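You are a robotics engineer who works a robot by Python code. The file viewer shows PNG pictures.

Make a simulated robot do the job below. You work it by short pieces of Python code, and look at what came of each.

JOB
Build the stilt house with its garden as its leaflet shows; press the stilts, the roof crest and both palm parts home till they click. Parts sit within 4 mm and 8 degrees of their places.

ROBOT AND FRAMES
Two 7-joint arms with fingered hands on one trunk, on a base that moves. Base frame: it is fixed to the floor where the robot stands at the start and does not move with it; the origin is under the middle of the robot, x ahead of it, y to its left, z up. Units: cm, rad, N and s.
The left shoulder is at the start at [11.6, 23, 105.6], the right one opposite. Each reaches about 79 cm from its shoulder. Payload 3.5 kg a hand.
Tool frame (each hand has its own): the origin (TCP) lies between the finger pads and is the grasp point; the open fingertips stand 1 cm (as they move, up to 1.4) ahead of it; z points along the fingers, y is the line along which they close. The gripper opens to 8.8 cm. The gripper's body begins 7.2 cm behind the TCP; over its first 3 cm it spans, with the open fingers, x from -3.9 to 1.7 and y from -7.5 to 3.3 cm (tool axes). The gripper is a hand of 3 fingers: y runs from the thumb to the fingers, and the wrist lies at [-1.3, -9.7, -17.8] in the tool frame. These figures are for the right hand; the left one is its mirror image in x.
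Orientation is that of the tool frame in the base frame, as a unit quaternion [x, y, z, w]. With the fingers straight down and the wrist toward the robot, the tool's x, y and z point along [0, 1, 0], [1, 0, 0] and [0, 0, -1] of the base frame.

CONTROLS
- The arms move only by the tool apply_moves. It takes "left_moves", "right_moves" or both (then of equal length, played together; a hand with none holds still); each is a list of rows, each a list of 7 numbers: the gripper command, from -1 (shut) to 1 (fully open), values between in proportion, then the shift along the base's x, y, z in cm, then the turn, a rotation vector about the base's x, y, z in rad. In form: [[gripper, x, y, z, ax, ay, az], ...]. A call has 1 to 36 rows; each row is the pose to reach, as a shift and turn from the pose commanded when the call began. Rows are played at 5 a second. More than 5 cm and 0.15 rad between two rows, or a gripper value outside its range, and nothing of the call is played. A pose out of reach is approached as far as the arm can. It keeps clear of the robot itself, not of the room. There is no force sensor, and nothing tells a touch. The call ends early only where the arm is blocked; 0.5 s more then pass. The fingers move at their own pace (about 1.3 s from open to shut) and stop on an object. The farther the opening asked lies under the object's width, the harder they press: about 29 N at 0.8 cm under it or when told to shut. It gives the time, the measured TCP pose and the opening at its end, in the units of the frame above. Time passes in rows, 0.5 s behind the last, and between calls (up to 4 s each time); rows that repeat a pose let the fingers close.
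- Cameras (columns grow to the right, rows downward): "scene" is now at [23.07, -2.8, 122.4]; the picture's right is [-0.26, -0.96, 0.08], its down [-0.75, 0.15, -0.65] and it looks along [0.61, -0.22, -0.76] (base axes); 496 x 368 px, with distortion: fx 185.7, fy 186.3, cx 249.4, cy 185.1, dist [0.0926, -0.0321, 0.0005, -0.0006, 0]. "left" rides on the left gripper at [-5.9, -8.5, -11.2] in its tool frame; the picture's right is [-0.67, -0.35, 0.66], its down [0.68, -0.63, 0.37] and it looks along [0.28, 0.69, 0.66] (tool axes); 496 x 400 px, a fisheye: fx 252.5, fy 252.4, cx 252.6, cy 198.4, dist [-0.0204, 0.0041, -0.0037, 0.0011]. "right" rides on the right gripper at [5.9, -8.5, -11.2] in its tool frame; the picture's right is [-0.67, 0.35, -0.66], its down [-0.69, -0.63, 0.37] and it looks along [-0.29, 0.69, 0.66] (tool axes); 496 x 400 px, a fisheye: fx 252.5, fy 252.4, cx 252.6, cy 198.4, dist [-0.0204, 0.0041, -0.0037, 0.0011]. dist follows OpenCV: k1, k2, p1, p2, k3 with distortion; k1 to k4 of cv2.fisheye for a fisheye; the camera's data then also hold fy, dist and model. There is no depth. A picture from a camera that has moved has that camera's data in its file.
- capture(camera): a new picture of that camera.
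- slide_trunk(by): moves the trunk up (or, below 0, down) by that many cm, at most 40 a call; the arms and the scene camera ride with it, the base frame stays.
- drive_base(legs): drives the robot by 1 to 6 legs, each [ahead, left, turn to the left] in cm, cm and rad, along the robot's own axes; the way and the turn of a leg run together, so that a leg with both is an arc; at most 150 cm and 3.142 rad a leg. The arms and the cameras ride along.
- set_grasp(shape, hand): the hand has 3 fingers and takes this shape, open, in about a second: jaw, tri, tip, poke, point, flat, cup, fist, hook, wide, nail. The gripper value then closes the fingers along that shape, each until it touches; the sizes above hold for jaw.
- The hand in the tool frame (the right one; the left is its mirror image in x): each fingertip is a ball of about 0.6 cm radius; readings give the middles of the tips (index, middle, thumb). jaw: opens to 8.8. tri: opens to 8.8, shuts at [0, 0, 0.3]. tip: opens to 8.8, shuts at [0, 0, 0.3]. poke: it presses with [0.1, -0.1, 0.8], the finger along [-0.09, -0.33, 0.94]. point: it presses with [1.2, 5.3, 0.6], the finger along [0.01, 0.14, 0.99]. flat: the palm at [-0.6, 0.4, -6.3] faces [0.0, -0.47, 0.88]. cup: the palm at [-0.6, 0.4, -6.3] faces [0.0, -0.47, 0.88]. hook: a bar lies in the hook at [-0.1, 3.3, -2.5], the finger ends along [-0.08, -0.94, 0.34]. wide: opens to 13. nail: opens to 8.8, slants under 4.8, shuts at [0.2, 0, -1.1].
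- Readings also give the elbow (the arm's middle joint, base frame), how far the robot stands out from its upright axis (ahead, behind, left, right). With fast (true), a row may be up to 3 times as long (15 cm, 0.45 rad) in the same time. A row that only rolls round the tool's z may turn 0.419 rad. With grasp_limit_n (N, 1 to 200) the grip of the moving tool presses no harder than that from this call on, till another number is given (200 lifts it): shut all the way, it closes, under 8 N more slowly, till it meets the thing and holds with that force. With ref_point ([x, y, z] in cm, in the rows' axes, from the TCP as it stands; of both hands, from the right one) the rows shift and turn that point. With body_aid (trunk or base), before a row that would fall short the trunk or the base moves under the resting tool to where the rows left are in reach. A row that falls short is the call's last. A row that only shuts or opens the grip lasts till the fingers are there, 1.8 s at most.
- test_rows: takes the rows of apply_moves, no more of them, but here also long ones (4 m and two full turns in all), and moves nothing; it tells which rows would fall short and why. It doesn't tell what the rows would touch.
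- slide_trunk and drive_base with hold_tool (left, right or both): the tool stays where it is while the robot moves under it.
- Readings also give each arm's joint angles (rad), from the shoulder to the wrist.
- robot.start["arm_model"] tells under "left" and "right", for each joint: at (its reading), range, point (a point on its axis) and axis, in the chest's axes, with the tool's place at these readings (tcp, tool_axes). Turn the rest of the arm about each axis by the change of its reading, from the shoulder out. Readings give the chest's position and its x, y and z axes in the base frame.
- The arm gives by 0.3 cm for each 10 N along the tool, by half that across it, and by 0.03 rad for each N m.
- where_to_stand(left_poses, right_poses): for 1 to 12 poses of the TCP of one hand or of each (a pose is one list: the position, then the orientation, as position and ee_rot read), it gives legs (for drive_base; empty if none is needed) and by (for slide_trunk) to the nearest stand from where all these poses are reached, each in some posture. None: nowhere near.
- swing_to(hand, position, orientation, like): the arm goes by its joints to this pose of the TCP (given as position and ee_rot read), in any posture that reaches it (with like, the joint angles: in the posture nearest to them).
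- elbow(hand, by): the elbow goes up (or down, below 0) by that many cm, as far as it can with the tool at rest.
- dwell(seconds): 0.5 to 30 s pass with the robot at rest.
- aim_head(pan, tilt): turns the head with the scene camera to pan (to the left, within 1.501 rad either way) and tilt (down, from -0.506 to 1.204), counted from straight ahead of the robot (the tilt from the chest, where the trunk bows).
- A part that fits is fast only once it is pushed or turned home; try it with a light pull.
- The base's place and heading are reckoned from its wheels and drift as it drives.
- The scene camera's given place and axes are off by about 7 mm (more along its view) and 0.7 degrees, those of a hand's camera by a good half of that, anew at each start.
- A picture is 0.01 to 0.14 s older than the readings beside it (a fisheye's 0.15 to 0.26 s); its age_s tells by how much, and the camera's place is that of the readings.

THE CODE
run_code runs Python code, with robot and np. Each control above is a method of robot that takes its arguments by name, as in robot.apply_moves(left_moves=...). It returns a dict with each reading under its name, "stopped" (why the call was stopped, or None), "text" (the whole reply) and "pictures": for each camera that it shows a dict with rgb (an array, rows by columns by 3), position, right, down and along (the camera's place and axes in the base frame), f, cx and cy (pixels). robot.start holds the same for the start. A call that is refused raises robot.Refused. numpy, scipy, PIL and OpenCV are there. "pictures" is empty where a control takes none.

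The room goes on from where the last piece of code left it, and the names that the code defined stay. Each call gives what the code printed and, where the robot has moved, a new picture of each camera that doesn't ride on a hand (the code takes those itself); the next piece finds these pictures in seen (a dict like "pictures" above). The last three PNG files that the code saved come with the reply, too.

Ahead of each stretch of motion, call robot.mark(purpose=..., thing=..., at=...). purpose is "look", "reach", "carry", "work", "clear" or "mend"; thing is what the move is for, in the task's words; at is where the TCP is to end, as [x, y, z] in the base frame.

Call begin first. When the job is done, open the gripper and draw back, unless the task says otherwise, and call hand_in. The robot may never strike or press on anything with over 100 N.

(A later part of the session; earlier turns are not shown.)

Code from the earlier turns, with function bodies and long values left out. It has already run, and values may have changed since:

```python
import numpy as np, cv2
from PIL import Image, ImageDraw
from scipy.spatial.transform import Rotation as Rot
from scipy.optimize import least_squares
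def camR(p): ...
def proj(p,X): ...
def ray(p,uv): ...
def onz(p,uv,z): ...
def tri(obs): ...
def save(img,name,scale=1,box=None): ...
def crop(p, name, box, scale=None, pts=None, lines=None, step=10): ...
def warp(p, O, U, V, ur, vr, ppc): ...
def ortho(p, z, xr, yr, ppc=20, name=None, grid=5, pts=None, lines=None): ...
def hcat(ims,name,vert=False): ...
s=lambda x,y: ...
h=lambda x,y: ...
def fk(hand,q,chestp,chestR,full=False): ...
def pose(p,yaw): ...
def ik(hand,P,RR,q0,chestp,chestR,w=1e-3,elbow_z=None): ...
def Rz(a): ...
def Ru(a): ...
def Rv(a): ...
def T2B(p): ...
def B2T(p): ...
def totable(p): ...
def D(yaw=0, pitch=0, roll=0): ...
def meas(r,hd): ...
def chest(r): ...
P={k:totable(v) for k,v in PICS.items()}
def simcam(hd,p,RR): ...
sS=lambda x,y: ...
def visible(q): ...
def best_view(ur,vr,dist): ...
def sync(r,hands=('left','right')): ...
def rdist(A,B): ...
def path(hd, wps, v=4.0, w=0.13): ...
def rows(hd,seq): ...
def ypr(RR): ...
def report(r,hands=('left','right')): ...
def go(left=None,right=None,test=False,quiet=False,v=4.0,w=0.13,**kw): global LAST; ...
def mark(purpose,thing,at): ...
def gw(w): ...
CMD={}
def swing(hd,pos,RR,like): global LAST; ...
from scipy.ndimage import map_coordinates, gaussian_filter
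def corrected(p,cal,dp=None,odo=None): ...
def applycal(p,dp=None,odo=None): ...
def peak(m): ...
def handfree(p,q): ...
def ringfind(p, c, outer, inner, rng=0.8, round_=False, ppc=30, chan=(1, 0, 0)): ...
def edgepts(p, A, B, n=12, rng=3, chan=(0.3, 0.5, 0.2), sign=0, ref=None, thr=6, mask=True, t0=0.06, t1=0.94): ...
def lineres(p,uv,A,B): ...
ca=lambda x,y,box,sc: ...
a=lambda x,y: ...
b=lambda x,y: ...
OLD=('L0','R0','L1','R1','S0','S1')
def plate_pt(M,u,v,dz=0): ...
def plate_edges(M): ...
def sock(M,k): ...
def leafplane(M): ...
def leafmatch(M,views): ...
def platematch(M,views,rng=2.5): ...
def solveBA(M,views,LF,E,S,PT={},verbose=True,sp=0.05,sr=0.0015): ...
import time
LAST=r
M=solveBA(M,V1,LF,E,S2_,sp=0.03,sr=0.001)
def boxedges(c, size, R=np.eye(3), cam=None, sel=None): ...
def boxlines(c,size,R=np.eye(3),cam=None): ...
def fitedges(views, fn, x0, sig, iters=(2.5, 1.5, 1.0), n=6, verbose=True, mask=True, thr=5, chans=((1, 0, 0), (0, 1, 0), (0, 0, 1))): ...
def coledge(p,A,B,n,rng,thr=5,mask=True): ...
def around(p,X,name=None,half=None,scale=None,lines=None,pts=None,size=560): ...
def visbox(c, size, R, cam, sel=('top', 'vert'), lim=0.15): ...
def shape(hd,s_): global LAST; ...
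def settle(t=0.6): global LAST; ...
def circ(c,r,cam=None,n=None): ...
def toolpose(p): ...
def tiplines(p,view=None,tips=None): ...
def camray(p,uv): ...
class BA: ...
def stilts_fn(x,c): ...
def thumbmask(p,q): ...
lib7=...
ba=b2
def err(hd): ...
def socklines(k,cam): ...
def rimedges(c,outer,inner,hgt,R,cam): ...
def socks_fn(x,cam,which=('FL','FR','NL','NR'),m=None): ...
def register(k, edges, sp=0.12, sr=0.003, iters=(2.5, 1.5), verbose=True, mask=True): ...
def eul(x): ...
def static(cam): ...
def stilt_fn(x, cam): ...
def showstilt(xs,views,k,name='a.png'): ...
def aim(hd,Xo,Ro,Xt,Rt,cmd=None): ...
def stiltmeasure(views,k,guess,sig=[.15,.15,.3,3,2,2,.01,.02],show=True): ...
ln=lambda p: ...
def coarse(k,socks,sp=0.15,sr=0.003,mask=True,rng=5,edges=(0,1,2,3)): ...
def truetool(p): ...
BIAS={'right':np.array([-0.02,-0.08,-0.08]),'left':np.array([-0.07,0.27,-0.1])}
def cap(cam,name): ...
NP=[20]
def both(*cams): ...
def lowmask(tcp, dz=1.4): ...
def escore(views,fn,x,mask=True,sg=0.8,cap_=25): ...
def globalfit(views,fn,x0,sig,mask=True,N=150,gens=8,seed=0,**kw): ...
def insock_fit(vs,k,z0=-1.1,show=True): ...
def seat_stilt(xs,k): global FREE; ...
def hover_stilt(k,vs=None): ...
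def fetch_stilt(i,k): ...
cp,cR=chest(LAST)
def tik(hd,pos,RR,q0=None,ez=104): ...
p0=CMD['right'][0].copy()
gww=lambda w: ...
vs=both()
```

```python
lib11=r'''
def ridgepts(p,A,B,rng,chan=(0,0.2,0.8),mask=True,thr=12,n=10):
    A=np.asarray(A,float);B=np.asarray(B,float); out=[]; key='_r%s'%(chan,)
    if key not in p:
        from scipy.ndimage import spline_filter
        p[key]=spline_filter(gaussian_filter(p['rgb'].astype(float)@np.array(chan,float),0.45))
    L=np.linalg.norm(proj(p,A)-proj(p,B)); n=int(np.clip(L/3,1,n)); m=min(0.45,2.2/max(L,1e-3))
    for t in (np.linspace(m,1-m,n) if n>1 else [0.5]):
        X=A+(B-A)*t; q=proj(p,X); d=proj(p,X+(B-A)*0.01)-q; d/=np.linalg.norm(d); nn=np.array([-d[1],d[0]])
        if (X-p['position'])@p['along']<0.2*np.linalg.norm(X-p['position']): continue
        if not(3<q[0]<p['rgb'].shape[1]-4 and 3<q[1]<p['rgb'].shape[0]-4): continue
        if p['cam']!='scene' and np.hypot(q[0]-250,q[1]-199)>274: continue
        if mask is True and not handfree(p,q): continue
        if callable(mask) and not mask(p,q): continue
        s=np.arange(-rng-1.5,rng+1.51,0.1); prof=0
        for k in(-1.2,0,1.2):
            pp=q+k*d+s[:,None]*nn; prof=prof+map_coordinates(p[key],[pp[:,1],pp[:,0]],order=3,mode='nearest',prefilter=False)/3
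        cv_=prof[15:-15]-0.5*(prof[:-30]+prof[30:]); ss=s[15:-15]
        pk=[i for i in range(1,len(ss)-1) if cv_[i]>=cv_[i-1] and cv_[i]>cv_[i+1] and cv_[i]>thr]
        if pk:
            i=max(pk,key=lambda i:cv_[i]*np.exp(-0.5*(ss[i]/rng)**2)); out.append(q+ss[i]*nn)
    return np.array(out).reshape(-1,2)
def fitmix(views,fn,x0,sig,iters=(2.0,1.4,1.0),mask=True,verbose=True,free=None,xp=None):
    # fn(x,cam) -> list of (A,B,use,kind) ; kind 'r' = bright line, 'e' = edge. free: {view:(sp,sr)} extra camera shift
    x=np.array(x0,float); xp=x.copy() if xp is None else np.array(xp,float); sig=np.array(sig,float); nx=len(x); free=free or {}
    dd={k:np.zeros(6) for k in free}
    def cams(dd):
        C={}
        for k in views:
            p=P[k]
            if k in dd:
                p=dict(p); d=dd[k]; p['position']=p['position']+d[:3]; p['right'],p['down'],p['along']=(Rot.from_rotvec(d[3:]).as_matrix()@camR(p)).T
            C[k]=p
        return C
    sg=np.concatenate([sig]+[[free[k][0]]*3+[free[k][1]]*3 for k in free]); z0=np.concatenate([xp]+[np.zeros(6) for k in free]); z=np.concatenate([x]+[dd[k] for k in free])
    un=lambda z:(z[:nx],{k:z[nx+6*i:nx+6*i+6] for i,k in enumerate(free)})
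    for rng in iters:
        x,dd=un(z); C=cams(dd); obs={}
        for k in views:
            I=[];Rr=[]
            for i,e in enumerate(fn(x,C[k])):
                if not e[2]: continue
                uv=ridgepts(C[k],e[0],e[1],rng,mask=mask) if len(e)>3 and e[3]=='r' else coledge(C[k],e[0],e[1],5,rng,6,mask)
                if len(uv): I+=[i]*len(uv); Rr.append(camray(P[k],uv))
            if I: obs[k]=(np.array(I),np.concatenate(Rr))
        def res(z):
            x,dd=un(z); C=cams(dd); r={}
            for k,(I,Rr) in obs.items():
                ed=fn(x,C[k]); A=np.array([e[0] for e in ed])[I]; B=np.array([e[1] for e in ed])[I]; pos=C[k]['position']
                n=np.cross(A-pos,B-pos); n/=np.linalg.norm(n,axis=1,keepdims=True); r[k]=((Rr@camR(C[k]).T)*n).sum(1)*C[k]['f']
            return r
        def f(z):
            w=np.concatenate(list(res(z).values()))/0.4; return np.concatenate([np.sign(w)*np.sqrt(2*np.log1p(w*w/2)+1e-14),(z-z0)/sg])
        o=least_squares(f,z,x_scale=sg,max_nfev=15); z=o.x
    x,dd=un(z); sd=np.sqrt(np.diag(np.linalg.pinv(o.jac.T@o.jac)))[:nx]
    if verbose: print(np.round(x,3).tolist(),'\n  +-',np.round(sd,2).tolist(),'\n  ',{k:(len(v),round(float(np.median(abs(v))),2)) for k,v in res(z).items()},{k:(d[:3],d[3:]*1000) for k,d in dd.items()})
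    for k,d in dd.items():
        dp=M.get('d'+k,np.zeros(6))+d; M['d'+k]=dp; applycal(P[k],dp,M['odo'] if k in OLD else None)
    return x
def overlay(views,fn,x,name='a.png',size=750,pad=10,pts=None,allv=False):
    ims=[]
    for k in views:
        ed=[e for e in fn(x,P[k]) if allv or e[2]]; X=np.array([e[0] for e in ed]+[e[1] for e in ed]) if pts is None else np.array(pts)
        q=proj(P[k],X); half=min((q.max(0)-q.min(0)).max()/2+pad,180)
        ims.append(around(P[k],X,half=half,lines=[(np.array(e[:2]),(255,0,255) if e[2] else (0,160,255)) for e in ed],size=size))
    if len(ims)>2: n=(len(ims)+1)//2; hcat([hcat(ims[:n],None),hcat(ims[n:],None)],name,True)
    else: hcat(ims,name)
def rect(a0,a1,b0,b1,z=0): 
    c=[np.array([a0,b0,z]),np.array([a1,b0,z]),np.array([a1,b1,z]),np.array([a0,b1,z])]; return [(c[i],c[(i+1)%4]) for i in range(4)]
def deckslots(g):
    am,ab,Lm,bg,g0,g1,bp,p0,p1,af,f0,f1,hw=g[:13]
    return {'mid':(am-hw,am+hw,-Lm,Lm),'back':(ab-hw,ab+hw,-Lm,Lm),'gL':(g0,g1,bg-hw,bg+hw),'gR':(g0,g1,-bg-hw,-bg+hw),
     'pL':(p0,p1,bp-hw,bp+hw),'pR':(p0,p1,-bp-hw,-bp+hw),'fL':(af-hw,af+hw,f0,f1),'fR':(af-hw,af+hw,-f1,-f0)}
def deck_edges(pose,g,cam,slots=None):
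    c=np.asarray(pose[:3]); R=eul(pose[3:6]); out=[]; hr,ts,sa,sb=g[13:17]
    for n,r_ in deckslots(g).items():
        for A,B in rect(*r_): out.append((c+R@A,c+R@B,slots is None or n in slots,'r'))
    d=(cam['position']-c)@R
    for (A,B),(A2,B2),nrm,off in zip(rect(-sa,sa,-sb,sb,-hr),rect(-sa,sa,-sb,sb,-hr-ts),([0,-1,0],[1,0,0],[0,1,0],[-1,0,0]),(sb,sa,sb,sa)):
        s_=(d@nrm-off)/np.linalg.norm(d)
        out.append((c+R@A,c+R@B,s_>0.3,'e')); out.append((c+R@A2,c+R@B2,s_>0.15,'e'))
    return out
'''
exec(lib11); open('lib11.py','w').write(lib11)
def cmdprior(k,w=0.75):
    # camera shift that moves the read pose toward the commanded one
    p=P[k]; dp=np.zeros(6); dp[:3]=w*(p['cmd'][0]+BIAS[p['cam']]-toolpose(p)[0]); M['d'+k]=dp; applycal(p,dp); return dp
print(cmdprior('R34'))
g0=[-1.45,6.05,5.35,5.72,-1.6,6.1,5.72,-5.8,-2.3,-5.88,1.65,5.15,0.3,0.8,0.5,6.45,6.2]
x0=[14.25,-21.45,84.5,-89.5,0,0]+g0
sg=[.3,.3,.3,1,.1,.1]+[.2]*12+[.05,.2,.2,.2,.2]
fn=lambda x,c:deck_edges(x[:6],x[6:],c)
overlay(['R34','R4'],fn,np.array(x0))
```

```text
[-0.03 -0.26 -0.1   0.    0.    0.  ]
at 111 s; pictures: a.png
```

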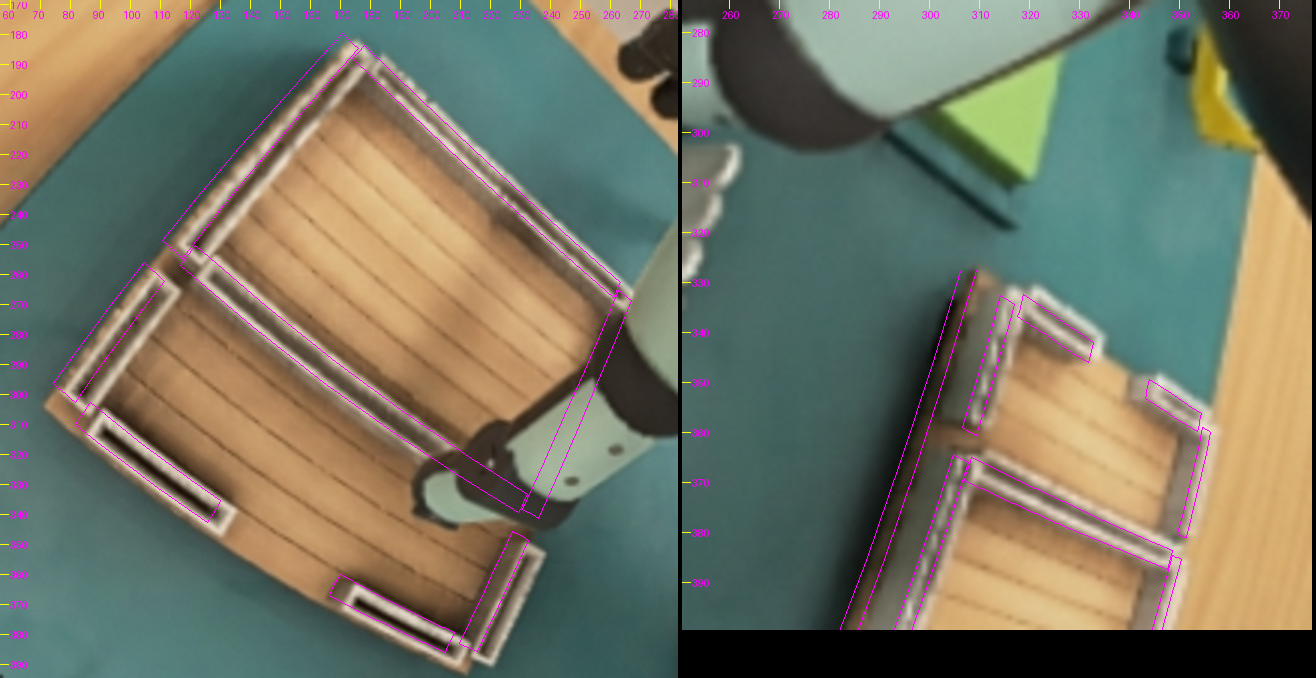

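```python
lib12=r'''
def okmask(p,q,mask):
    H,W=p['rgb'].shape[:2]; key='_hm'
    ok=(q[...,0]>2)&(q[...,0]<W-3)&(q[...,1]>2)&(q[...,1]<H-3)
    if mask is False or p['cam']=='scene': return ok
    mk='_m%d'%id(mask)
    if mk not in p:
        gy,gx=np.mgrid[0:H:3,0:W:3]; G=np.stack([gx,gy],-1).astype(float)
        p[mk]=(mask,handfree(p,G) if mask is True else np.array([[bool(mask(p,a)) for a in row] for row in G]))
    m=p[mk][1]; return ok&m[np.clip((q[...,1]/3+.5).astype(int),0,m.shape[0]-1),np.clip((q[...,0]/3+.5).astype(int),0,m.shape[1]-1)]
def escore(views,fn,x,mask=True,sg=0.8,cap_=25):
    tot=0
    for k in views:
        p=P[k]; key='_g%g'%sg
        if key not in p:
            f=p['rgb'].astype(float); w=f@np.array([0,.2,.8])
            p[key]=(np.stack([gaussian_filter(f[...,c],sg,order=(0,1)) for c in range(3)],-1).astype(np.float32),np.stack([gaussian_filter(f[...,c],sg,order=(1,0)) for c in range(3)],-1).astype(np.float32),(gaussian_filter(w,sg*0.8)-gaussian_filter(w,sg*2.5)).astype(np.float32))
        es=[e for e in fn(x,p) if len(e)<3 or e[2]]
        if not es: continue
        A=np.array([e[0] for e in es]);B=np.array([e[1] for e in es]); t=np.linspace(0.06,0.94,11); isr=np.array([len(e)>3 and e[3]=='r' for e in es])
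        X=A[:,None]+(B-A)[:,None]*t[None,:,None]; q=proj(p,X); d=np.gradient(q,axis=1); L=np.linalg.norm(d,axis=-1); d=d/np.maximum(L[...,None],1e-9)
        qq=q.astype(np.float32); gx,gy,rd=[cv2.remap(a,qq[...,0],qq[...,1],cv2.INTER_LINEAR) for a in p[key]]
        gn=np.sqrt(((-gx*d[...,1:2]+gy*d[...,0:1])**2).mean(-1)); gt=np.sqrt(((gx*d[...,0:1]+gy*d[...,1:2])**2).mean(-1))
        val=np.where(isr[:,None],np.clip(rd,-20,50)/8,np.sqrt(np.clip(gn-gt,0,cap_)))
        tot+=(val*L*okmask(p,q,mask)).sum()
    return tot
def cem(views,fn,x0,sig,mask=True,N=120,gens=8,seed=0,sgs=(1.6,0.8)):
    rg=np.random.default_rng(seed); x0=np.array(x0,float); sig=np.array(sig,float)+1e-9; mu=np.zeros(len(x0)); C=np.eye(len(x0))
    for g in range(gens):
        X=rg.multivariate_normal(mu,C,N); sg=sgs[0] if g<gens//2 else sgs[1]
        sc=np.array([escore(views,fn,x0+x*sig,mask,sg) for x in X]); act=sig>1e-6; sc=sc-0.003*abs(sc).max()*(X[:,act]**2).sum(1)
        el=X[np.argsort(-sc)[:N//6]]; d=el-mu; C=0.7*(d.T@d/len(d))+0.3*C; mu=el.mean(0)
    return x0+mu*sig
'''
exec(lib12); open('lib12.py','w').write(lib12)
x1=cem(['R34','R4','R3b','L2'],fn,x0,[.2,.2,.25,.7,0,0]+[0]*17); print(x1[:6])
xd=fitmix(['R34','R4','R3b','L2','L6b'],fn,x1,sg,free={'R34':(.08,.002),'L2':(.05,.002),'R4':(.05,.002)})
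overlay(['R34','R4','R3b','L2'],fn,xd,size=640)
```

```text
[ 14.33 -21.38  84.67 -90.42  -0.    -0.  ]
[14.211, -21.411, 84.739, -90.366, -0.033, 0.023, -1.472, 5.966, 5.283, 5.727, -1.448, 5.948, 5.739, -5.734, -2.431, -5.891, 1.763, 5.049, 0.303, 0.909, 0.499, 6.256, 6.134] 
  +- [0.02, 0.07, 0.02, 0.07, 0.08, 0.08, 0.07, 0.07, 0.03, 0.01, 0.08, 0.08, 0.01, 0.08, 0.07, 0.07, 0.04, 0.04, 0.0, 0.05, 0.03, 0.11, 0.05] 
   {'R34': (89, 0.09), 'R4': (94, 0.11), 'R3b': (87, 0.11), 'L2': (134, 0.09), 'L6b': (68, 0.16)} {'R34': (array([-0.18, -0.01, -0.03]), array([0.23, 1.71, 0.3 ])), 'L2': (array([-0.01,  0.01,  0.02]), array([ 0.27, -0.4 , -0.96])), 'R4': (array([-0.  , -0.02, -0.01]), array([ 0.09,  0.34, -0.38]))}
at 111 s; pictures: a.png
```

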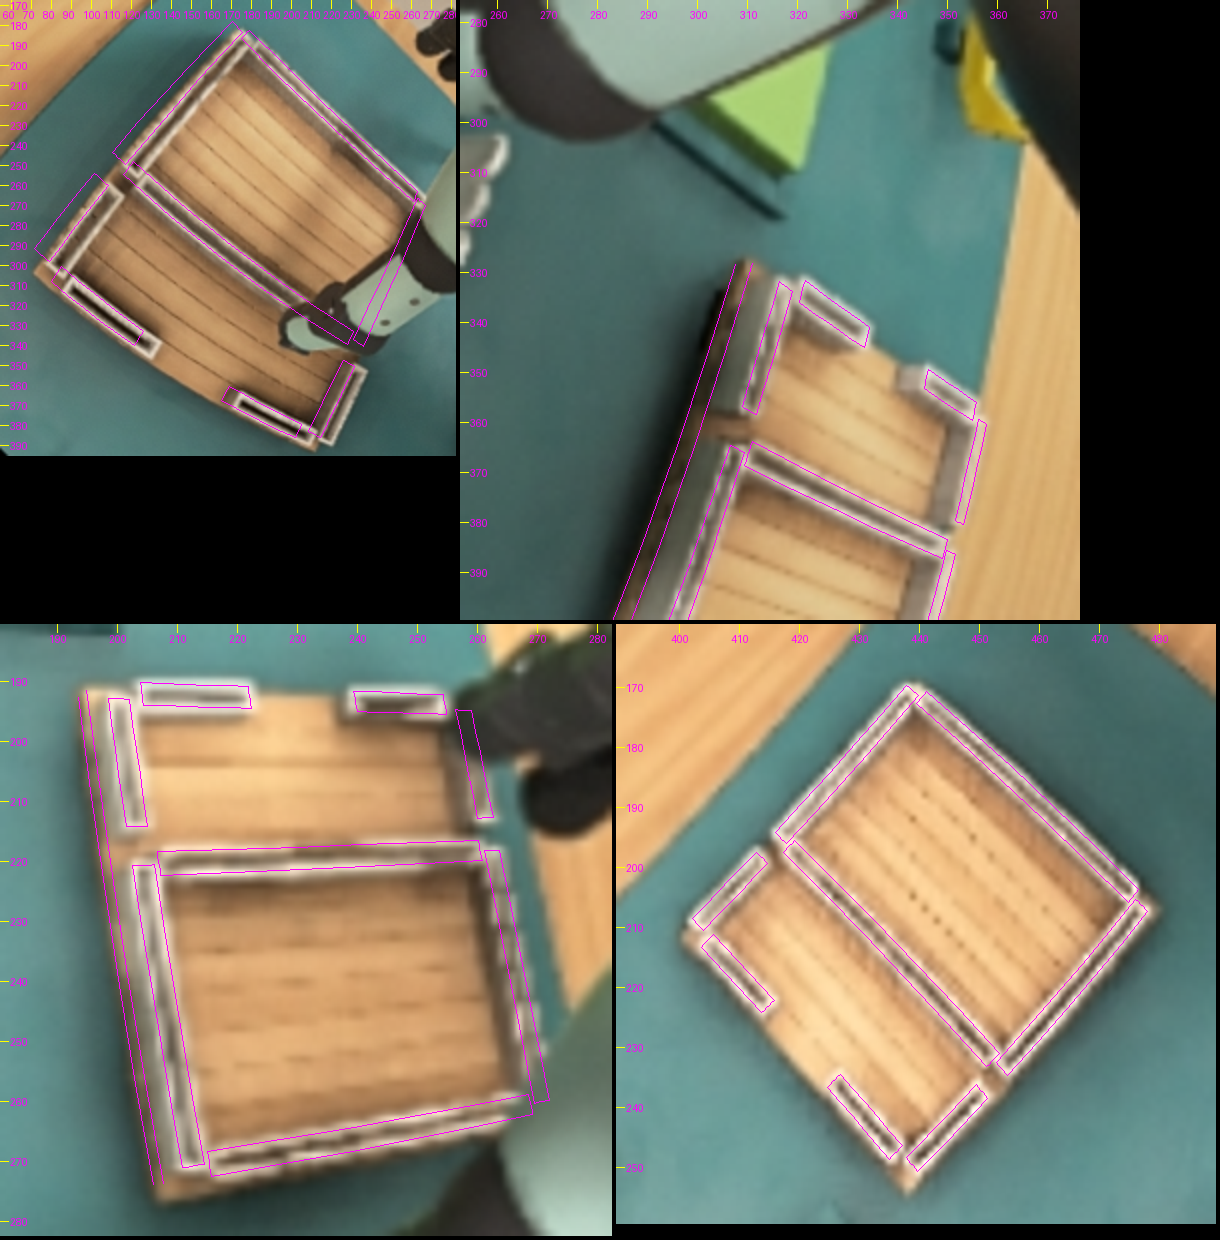

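```python
dp=cmdprior('R34'); dp[0]+=0.42; M['dR34']=dp; applycal(P['R34'],dp)
xd=fitmix(['R34','R4','R3b','L2','L6b'],fn,xd,sg,free={'R34':(.15,.003)},xp=x0)
print(M['dR34'])
lib7b=lib7.replace("uv=coledge(P[k],e[0],e[1],4,rng,5,mask)","uv=ridgepts(P[k],e[0],e[1],rng,mask=mask,n=6) if len(e)>3 and e[3]=='r' else coledge(P[k],e[0],e[1],4,rng,5,mask)")
lib7b=lib7b.replace("keys=['left','right','scene','odo',","keys=['bleft','bright','left','right','scene','odo',")
lib7b=lib7b.replace("            blocks.append((('prior',k),lambda m,k=k,sg=sg:m['d'+k]/sg,{'d'+k}))",
"""            sg[:3]=np.maximum(sg[:3],[.09,.09,.05]) if k not in('L0','R0','S0') else sg[:3]
            blocks.append((('prior',k),lambda m,k=k,sg=sg:m['d'+k]/sg,{'d'+k}))
            if 'cmd' in P[k] and k not in LOOSE:
                dc=P[k]['cmd'][0]-toolpose(P[k])[0]; bk='b'+P[k]['cam']
                blocks.append((('cmd',k),lambda m,k=k,dc=dc,bk=bk:(m['d'+k][:3]-dc-m[bk])/0.07,{'d'+k,bk}))""")
lib7b=lib7b.replace("for k in ['left','right','scene','pl','so','sp']+list(s.OB)","for k in ['bleft','bright','left','right','scene','pl','so','sp']+list(s.OB)")
exec(lib7b); open('lib7.py','w').write(lib7b); lib7=lib7b
b2=BA(); b2.__dict__.update(ba.__dict__); ba=b2
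M['bleft']=BIAS['left'].copy(); M['bright']=BIAS['right'].copy()
M['deck0']=xd.copy(); ba.OB['deck0']=(fn,np.array(sg),xd.copy())
ba.addobj('deck0',['R34','R4','R3b','L2','L6b','R2','L0'],1.2)
ba.addplate('R6',socks=('FR','NL','NR')); ba.addplate('R7',socks=('FR','NL','NR')); ba.addplate('R21',socks=('FR','NR')); ba.addplate('R23',socks=('NR',)); ba.addplate('L7',socks=('FR','NL','NR'))
t0=time.time(); ba.solve(); print(time.time()-t0)
overlay(['R34'],fn,M['deck0'],size=1000)
```

```text
[14.208, -21.41, 84.744, -90.303, -0.02, 0.036, -1.471, 5.96, 5.228, 5.733, -1.461, 5.949, 5.728, -5.791, -2.382, -5.885, 1.719, 5.115, 0.299, 0.911, 0.493, 6.266, 6.134] 
  +- [0.01, 0.07, 0.01, 0.07, 0.08, 0.07, 0.07, 0.07, 0.02, 0.01, 0.07, 0.07, 0.01, 0.07, 0.07, 0.07, 0.01, 0.02, 0.0, 0.05, 0.03, 0.1, 0.04] 
   {'R34': (149, 0.1), 'R4': (97, 0.13), 'R3b': (89, 0.18), 'L2': (136, 0.09), 'L6b': (70, 0.19)} {'R34': (array([-0.04, -0.01, -0.06]), array([-0.37,  0.42,  0.94]))}
[ 0.35 -0.27 -0.15 -0.    0.    0.  ]
bleft [-0.1441, 0.2304, -0.1019] +- [0.069, 0.071, 0.058]
bright [0.0316, 0.0124, -0.0383] +- [0.04, 0.04, 0.032]
left [-0.0777, 0.2079, -0.2622, -0.0041, 0.0031, 0.0064] +- [0.06, 0.057, 0.052, 0.001, 0.001, 0.001]
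right [0.0002, -0.3254, -0.333, -0.002, -0.0072, 0.0041] +- [0.038, 0.035, 0.036, 0.001, 0.001, 0.001]
scene [0.7338, -0.2985, 0.6187, 0.0015, 0.0033, 0.0114] +- [0.146, 0.144, 0.126, 0.002, 0.002, 0.002]
pl [-1.1461, -0.133, 0.0079, 83.9157] +- [0.036, 0.036, 0.001, 0.03]
so [8.0124, -1.9912, 4.8025, 1.2648] +- [0.017, 0.012, 0.01, 0.017]
sp [-5.0039, -10.302, 1.4576] +- [0.029, 0.029, 0.051]
stilts [-8.7019, -17.7027, -8.6964, -22.6676, -8.6616, -27.6236, -8.5698, -32.7706, 88.3745, 0.9466, 0.0042] +- [0.039, 0.043, 0.041, 0.039, 0.044, 0.041, 0.051, 0.049, 0.055, 0.008, 0.011]
deck0 [14.0727, -21.2508, 84.7922, -90.3421, -0.0437, 0.0461, -1.4311, 5.9735, 5.2064, 5.7087, -1.4081, 5.9555, 5.7082, -5.7292, -2.34, -5.8268, 1.715, 5.0945, 0.2998, 0.956, 0.4642, 6.2029, 6.0655] +- [0.04, 0.052, 0.039, 0.09, 0.084, 0.078, 0.038, 0.041, 0.022, 0.014, 0.043, 0.048, 0.012, 0.041, 0.041, 0.038, 0.019, 0.022, 0.004, 0.054, 0.035, 0.048, 0.043]
L0 [-0.    0.01  0.  ] [-0.14 -0.33 -0.2 ] {'pl': 0.4, 'prior': 0.2, 'deck0': 0.7}
R0 [ 0.   -0.01 -0.  ] [-0.34  0.77  0.04] {'pl': 0.6, 'prior': 0.4, 'stilts': 0.5}
S0 [-0. -0. -0.] [ 0.07 -0.02 -0.08] {'pl': 0.5, 'prior': 0.1}
L2 [-0.   -0.11 -0.06] [-0.46  0.84 -1.49] {'pl': 0.3, 'prior': 0.5, 'deck0': 0.2}
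L3 [ 0.08  0.11 -0.11] [-0.95  1.48 -0.24] {'prior': 0.6}
L4 [ 0.04 -0.02  0.05] [0.65 1.69 0.6 ] {'prior': 0.3}
L5 [ 0.17 -0.03  0.06] [ 3.98 -6.47  8.41] {'pl': 0.2, 'prior': 1.3}
L6b [-0.09  0.02  0.01] [-0.17  0.63 -0.25] {'pl': 0.3, 'prior': 0.5, 'cmd': 0.5, 'deck0': 0.7}
R2 [-0.07 -0.09  0.17] [-2.35 -1.89  0.7 ] {'pl': 0.2, 'prior': 0.8, 'stilts': 0.6, 'deck0': 0.4}
R3b [ 0.07 -0.    0.04] [-0.07 -0.43 -0.07] {'pl': 0.3, 'prior': 0.5, 'cmd': 0.6, 'stilts': 0.8, 'deck0': 0.5}
S3 [0.01 0.   0.01] [-0.63 -0.24  0.34] {'pl': 0.3, 'prior': 0.1}
R4 [0.1  0.08 0.02] [ 0.42  0.11 -0.66] {'pl': 0.4, 'prior': 0.7, 'cmd': 0.9, 'stilts': 0.6, 'deck0': 0.5}
R34 [ 0.05 -0.16 -0.09] [ 0.19 -0.38  0.08] {'prior': 1.1, 'cmd': 0.8, 'deck0': 0.3}
R6 [ 0.05 -0.02  0.02] [-0.26 -0.14  0.1 ] {'pl': 0.2, 'prior': 0.3, 'cmd': 0.6}
R7 [-0.16 -0.04 -0.02] [-0.06  0.18 -0.18] {'pl': 0.4, 'prior': 0.8, 'cmd': 0.5}
R21 [-0.03  0.06 -0.03] [0.09 0.05 0.2 ] {'pl': 0.2, 'prior': 0.4, 'cmd': 0.2}
R23 [-0.05  0.04  0.05] [0.19 0.52 0.46] {'pl': 0.4, 'prior': 0.6, 'cmd': 0.5}
L7 [-0.05  0.08  0.  ] [0.37 0.16 0.02] {'pl': 0.3, 'prior': 0.5, 'cmd': 0.5}
cost 439.81472381415284 2184
5.2310402393341064
at 111 s; pictures: a.png
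```

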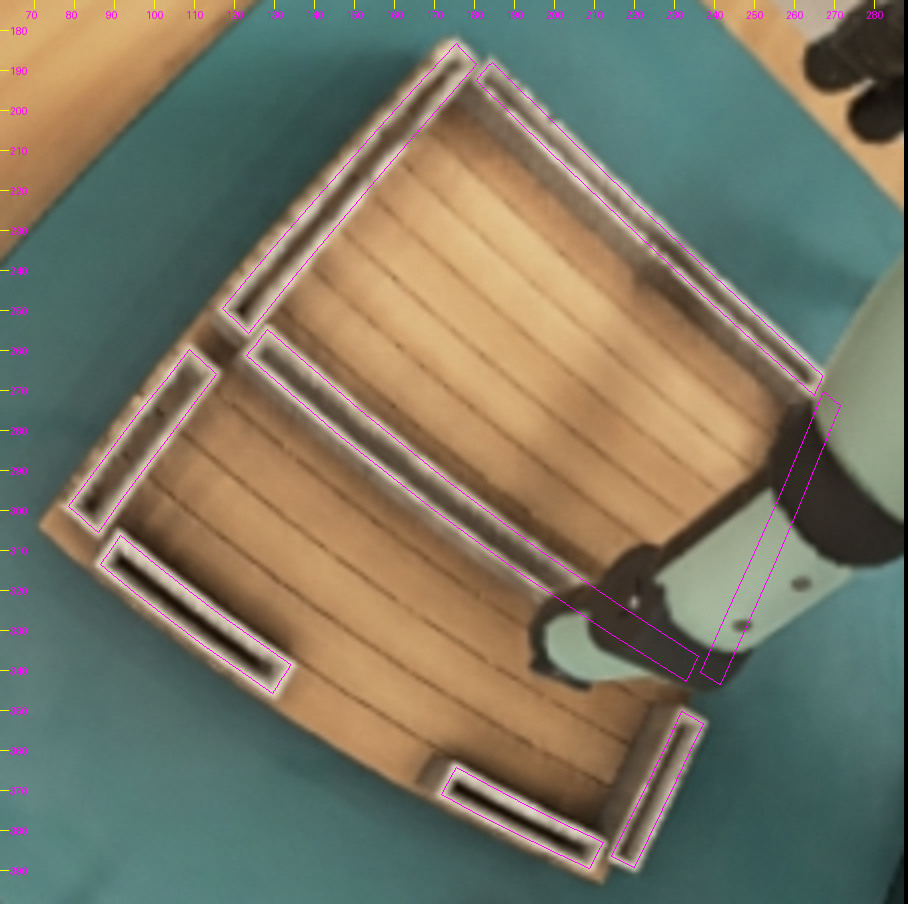

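```python
BIAS['right']=M['bright'].copy(); BIAS['left']=M['bleft'].copy()
xd=M['deck0']; DG=xd[6:].copy()
G=np.array([14.17,-23.52,84.45]); RG=D(-90.2,-2,0)
go(right=[(G,RG,gww(9.6))],test=True)
mark('reach','deck',G)
go(right=[(G+[0,0,1.6],RG,gww(9.7),2),(G,None,None,0.8)])
cap('right','R35a')
mark('work','deck',G)
go(right=[(None,None,-1)],grasp_limit_n=14); settle(); report(LAST,['right'])
NP[0]=35; vs=both(); cmdprior(vs[0]); p=P[vs[0]]
crop(p,'a.png',(60,120,340,400),4,lines=[np.array(e[:2]) for e in fn(xd,p) if e[2]]+tiplines(p))
```

```text
2 rows: every row is in reach
right fingertips at the last pose, as now bent (base frame): [[86.7, -54.1, 84.4], [85.3, -54.3, 84.3], [84.8, -42.9, 84.9]]
right at [ 14.19 -23.5   84.51] ypr [-89.88  -1.83   0.12] w 9.58 | err [0.02 0.02 0.06] [-0.17 -0.12  0.32] 
   q [ 1.8   0.66 -2.    1.22  2.11 -1.75  3.01] elbow [ -7.6 -29.2 117. ] tips [[0.48, 5.26, -0.03], [-0.89, 5.41, 0.13], [-0.03, -5.32, 0.02]]
t 111.8 stopped None chest [-42.75   0.61 112.77]
right at [ 14.21 -23.35  84.67] ypr [-89.88  -1.94   0.12] w 8.68 | err [0.04 0.17 0.22] [-0.06 -0.12  0.32] 
   q [ 1.8   0.66 -2.    1.22  2.12 -1.75  3.01] elbow [ -7.64 -29.21 117.16] tips [[0.43, 5.1, 0.24], [-0.91, 5.07, 0.24], [-0.05, -4.93, 0.22]]
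t 112.7 stopped None chest [-42.76   0.66 112.77]
right at [ 14.08 -23.39  84.69] ypr [-89.88  -2.05   0.24] w 8.14 | err [-0.09  0.13  0.24] [ 0.05 -0.24  0.32] 
   q [ 1.81  0.67 -2.    1.22  2.12 -1.75  3.01] elbow [ -7.64 -29.21 117.16] tips [[0.43, 5.1, 0.24], [-0.91, 5.07, 0.24], [-0.13, -4.56, 0.17]]
t 113.3 stopped None chest [-42.84   0.67 112.75]
pictures ['R36', 'L36']
at 113 s; pictures: scene, a.png
```

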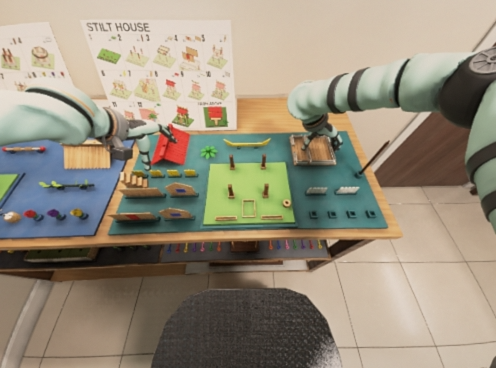

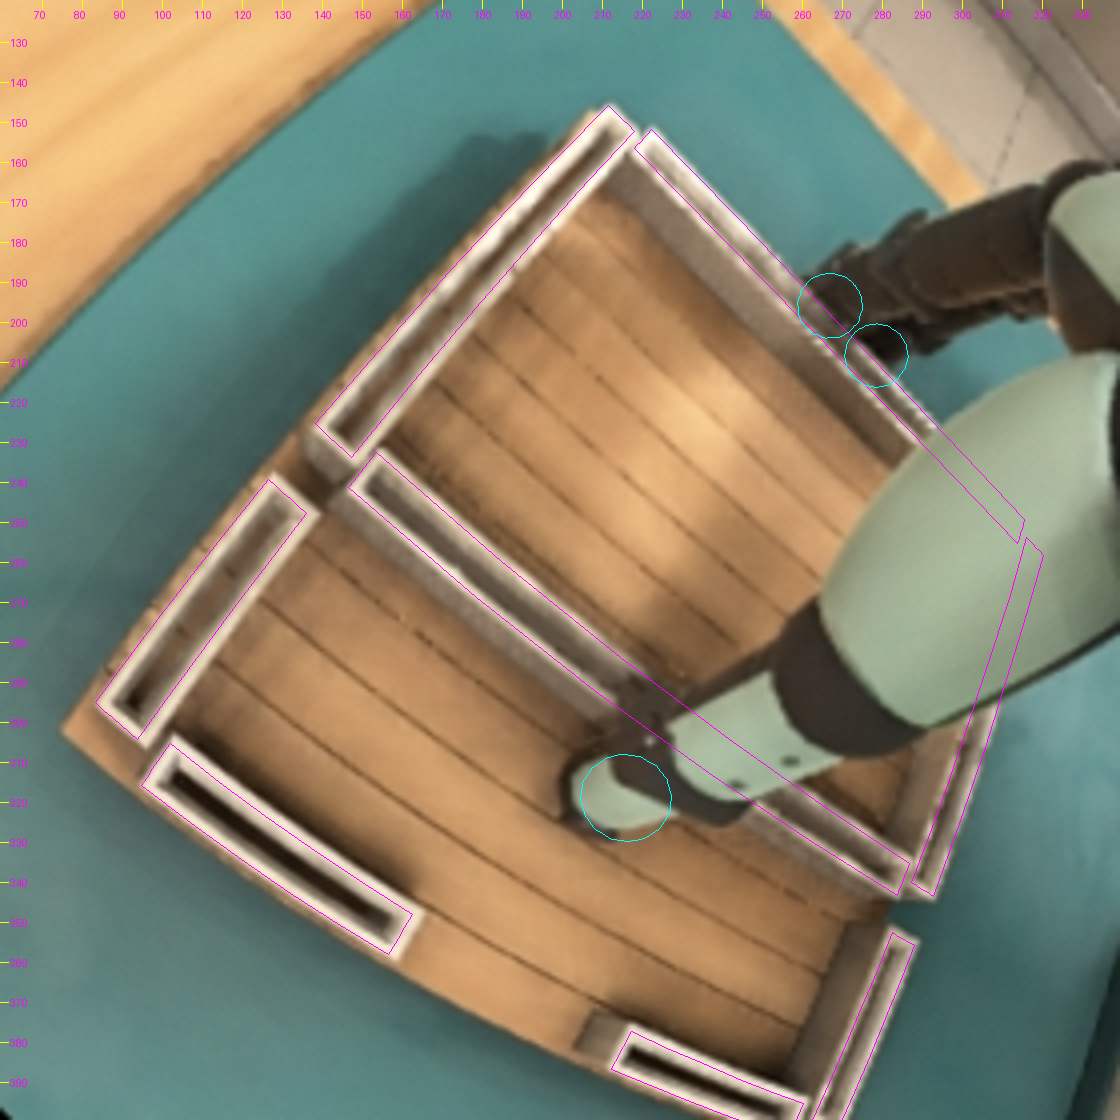

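```python
go(right=[(G+[0,0,0.2],None,-1,None,3)]); settle(0.5); report(LAST,['right'])
vs=both(); cmdprior(vs[0]); p=P[vs[0]]
i1=crop(p,None,(170,150,330,350),5,lines=[np.array(e[:2]) for e in fn(xd,p) if e[2]]+tiplines(p))
i2=crop(P['R35a'],None,(170,150,330,350),5); hcat([i1,i2],'a.png')
crop(cap('scene','S5'),'b.png',(280,100,360,180))
```

```text
right at [ 14.29 -23.44  84.8 ] ypr [-89.99  -1.72   0.11] w 8.12 | err [0.12 0.08 0.15] [-0.28 -0.11  0.2 ] 
   q [ 1.81  0.66 -2.    1.22  2.12 -1.76  3.01] elbow [ -7.51 -29.11 117.17] tips [[0.56, 4.77, 0.24], [-0.88, 4.92, 0.3], [0.02, -4.4, 0.3]]
t 114.2 stopped None chest [-42.82   0.7  112.75]
right at [ 14.31 -23.45  84.83] ypr [-90.22  -1.83   0.11] w 8.05 | err [0.14 0.07 0.18] [-0.17 -0.11 -0.03] 
   q [ 1.81  0.66 -2.    1.22  2.13 -1.76  3.01] elbow [ -7.51 -29.11 117.17] tips [[0.56, 4.77, 0.24], [-0.88, 4.92, 0.3], [-0.1, -4.32, 0.29]]
t 114.7 stopped None chest [-42.82   0.69 112.75]
pictures ['R37', 'L37']
at 115 s; pictures: scene, a.png, b.png
```

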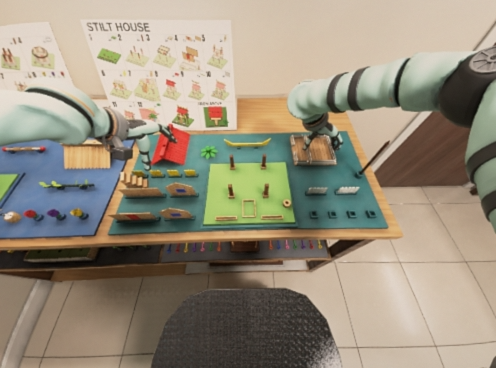

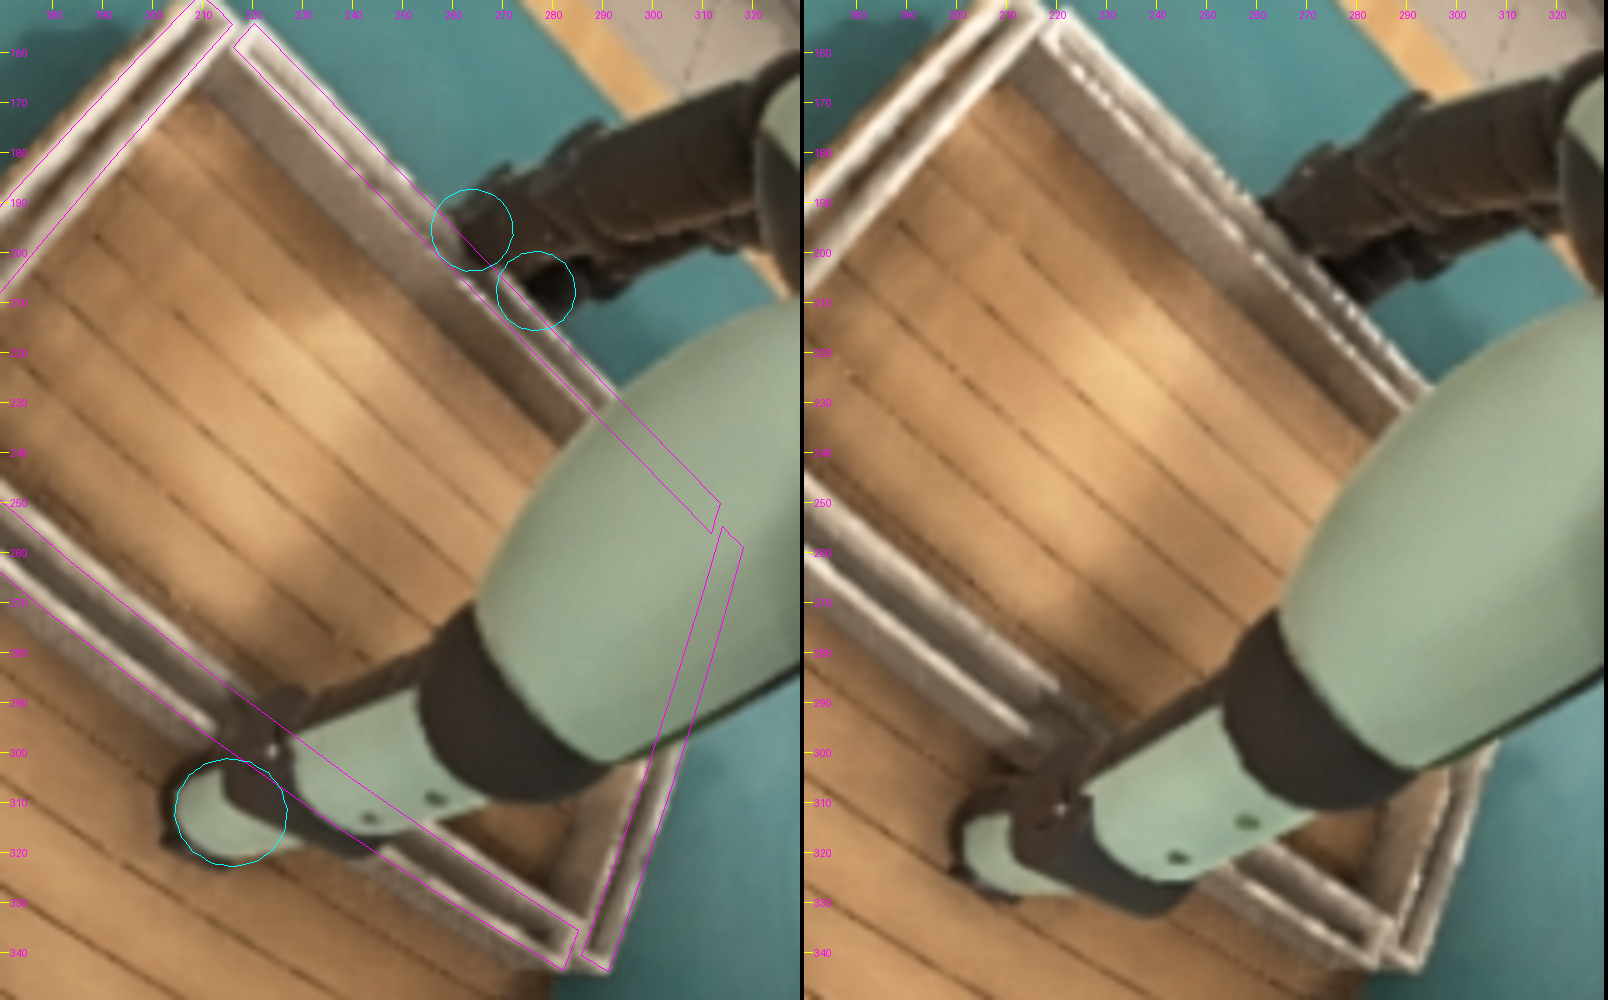

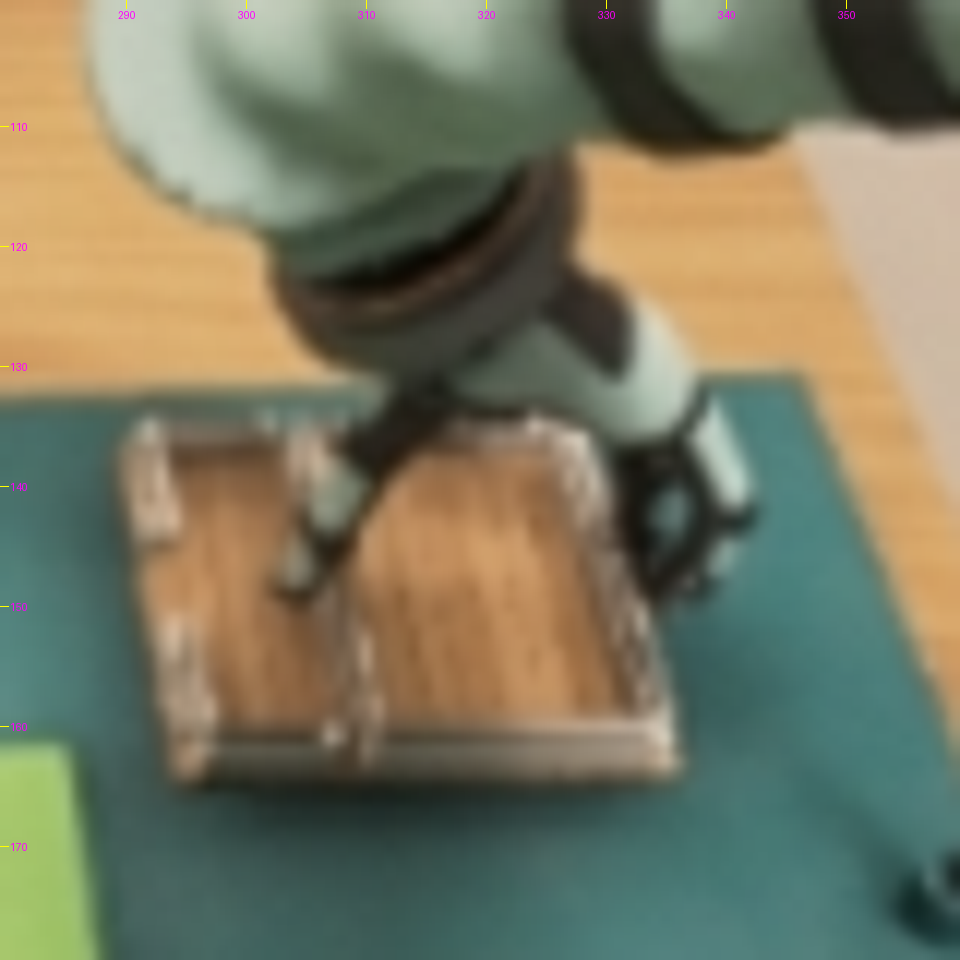

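```python
mark('carry','deck',G+[0,0,2])
go(right=[(G+[0,0,2.0],None,-1,0.5)]); settle(0.5); report(LAST,['right'])
vs=both(); cmdprior(vs[0]); p=P[vs[0]]
fnp=lambda x,c:deck_edges(x,DG,c)
def deckmask(p,q):
    if p['cam']!='right': return handfree(p,q)
    poly=np.array([[197,300],[215,283],[250,268],[262,240],[290,212],[255,212],[252,185],[320,150],[496,150],[496,400],[340,400],[330,300],[290,312],[245,328],[200,328]],np.float32)
    return cv2.pointPolygonTest(poly,(float(q[0]),float(q[1])),False)<0
x=cem([vs[0]],fnp,xd[:6]+[0,0,1.6,0,0,0],[.2,.2,.5,1,2,2],mask=deckmask,N=150)
x=fitmix([vs[0]],fnp,x,[.3,.3,.5,2,3,3],mask=deckmask); overlay([vs[0]],fnp,x,size=1000)
```

```text
right at [ 14.05 -23.51  86.46] ypr [-90.45  -1.95   0.11] w 8.14 | err [-0.12  0.01  0.01] [-0.06 -0.11 -0.25] 
   q [ 1.84  0.69 -2.    1.25  2.15 -1.78  3.02] elbow [ -7.96 -29.66 118.79] tips [[0.52, 4.89, 0.19], [-0.97, 4.81, 0.27], [-0.03, -4.11, 0.34]]
t 115.8 stopped None chest [-42.71   0.72 112.82]
right at [ 14.07 -23.49  86.44] ypr [-90.45  -1.95   0.11] w 8.14 | err [-0.1   0.03 -0.01] [-0.06 -0.11 -0.25] 
   q [ 1.84  0.69 -2.    1.25  2.15 -1.78  3.02] elbow [ -7.96 -29.66 118.79] tips [[0.52, 4.89, 0.19], [-0.97, 4.81, 0.27], [-0.03, -4.11, 0.34]]
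t 116.3 stopped None chest [-42.7    0.72 112.81]
pictures ['R38', 'L38']
[13.987, -21.565, 86.333, -90.754, 2.316, -0.286] 
  +- [0.0, 0.0, 0.01, 0.04, 0.11, 0.1] 
   {'R38': (159, 0.19)} {}
at 116 s; pictures: scene, a.png
```

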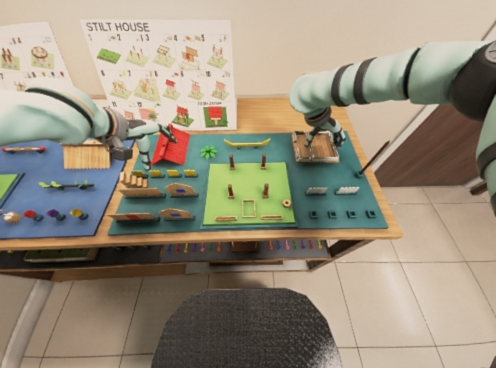

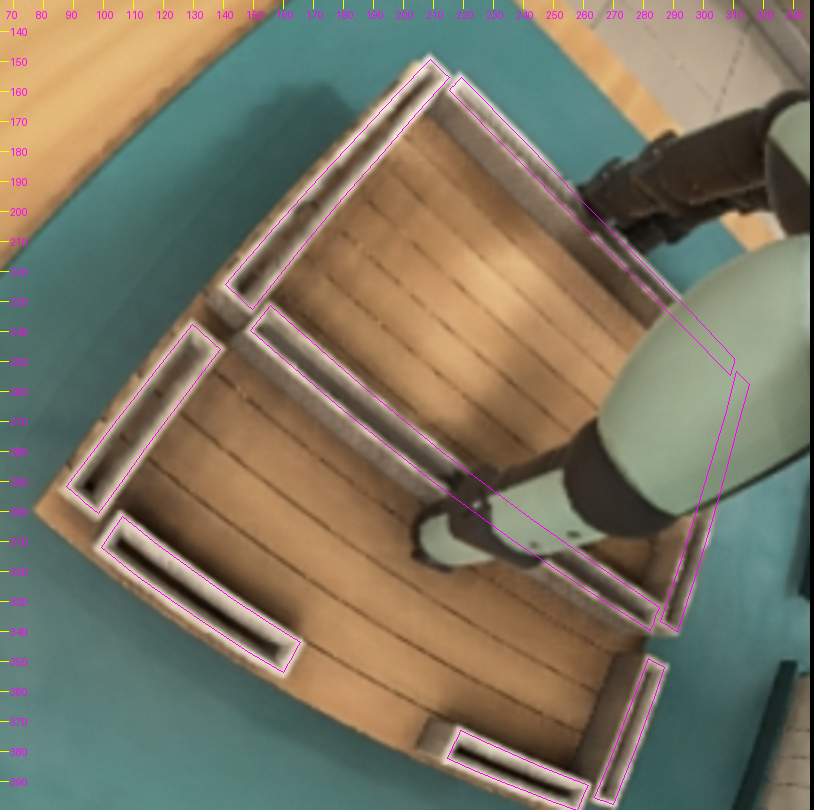

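```python
def intool(k,x):
    pm,Rm=truetool(P[k]); R=eul(x[3:6]); c=x[:3]
    t=[R.T@(pm+Rm@np.array(t)-c) for t in P[k]['tips']]; print(k,'tips in deck frame',t)
for k in('R36','R37'):
    y=cem([k],fnp,xd[:6],[.2,.2,.2,1,1,1],mask=deckmask,N=100); y=fitmix([k],fnp,y,[.3,.3,.5,2,3,3],mask=deckmask); intool(k,y)
intool('R38',x)
settle(1.0); vs=both('right'); cmdprior(vs[0]); x=fitmix(vs,fnp,x,[.3,.3,.5,2,3,3],mask=deckmask); intool(vs[0],x)
```

```text
[13.996, -21.307, 84.702, -90.318, 0.253, 0.385] 
  +- [0.0, 0.0, 0.01, 0.04, 0.11, 0.1] 
   {'R36': (154, 0.11)} {}
R36 tips in deck frame [array([ 7.19,  0.68, -0.61]), array([ 7.17, -0.66, -0.6 ]), array([-2.46,  0.04, -0.23])]
[14.043, -21.374, 84.7, -90.631, 0.493, 0.262] 
  +- [0.0, 0.0, 0.01, 0.04, 0.11, 0.1] 
   {'R37': (158, 0.11)} {}
R37 tips in deck frame [array([ 6.84,  0.81, -0.34]), array([ 7.  , -0.63, -0.4 ]), array([-2.25,  0.08, -0.2 ])]
R38 tips in deck frame [array([6.77, 0.75, 0.02]), array([ 6.7 , -0.74, -0.07]), array([-2.23,  0.14, -0.2 ])]
pictures ['R39']
[13.953, -21.568, 86.335, -90.418, 2.341, -0.46] 
  +- [0.0, 0.0, 0.01, 0.04, 0.11, 0.1] 
   {'R39': (161, 0.19)} {}
R39 tips in deck frame [array([6.77, 0.74, 0.02]), array([ 6.69, -0.75, -0.07]), array([-2.16,  0.11, -0.19])]
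at 117 s; pictures: scene
```

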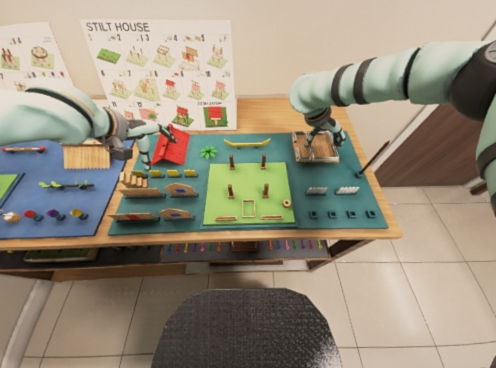

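```python
O_,U,V=leafplane(M)
i1=Image.fromarray(warp(P['L3'],O_,U,V,(-11,-1),(-10.5,-1.5),70)); i2=Image.fromarray(warp(P['L6b'],O_,U,V,(-11,-1),(-10.5,-1.5),70)); hcat([i1,i2],'a.png')
def cups(pose,a0=0.1):
    c=np.asarray(pose[:3]); R=eul(pose[3:6]); return [c+R@np.array([a0+sa*5,sb*4.8,-1.42]) for sa in(-1,1) for sb in(-1,1)],R
cs,Rd=cups(xd[:6]); ims=[]
for k,box in(('R4',(280,320,330,400)),('L6b',(325,0,405,40))):
    p=dict(P[k]); p['rgb']=(255*(p['rgb']/255.)**0.5).astype(np.uint8)
    ims+=[crop(p,None,box,9),crop(p,None,box,9,lines=sum([boxlines(c,(1.7,1.7,0.7),Rd,p) for c in cs],[]))]
hcat([hcat(ims[:2],None),hcat(ims[2:],None,True)],'b.png')
```

```text
at 117 s; pictures: a.png, b.png
```

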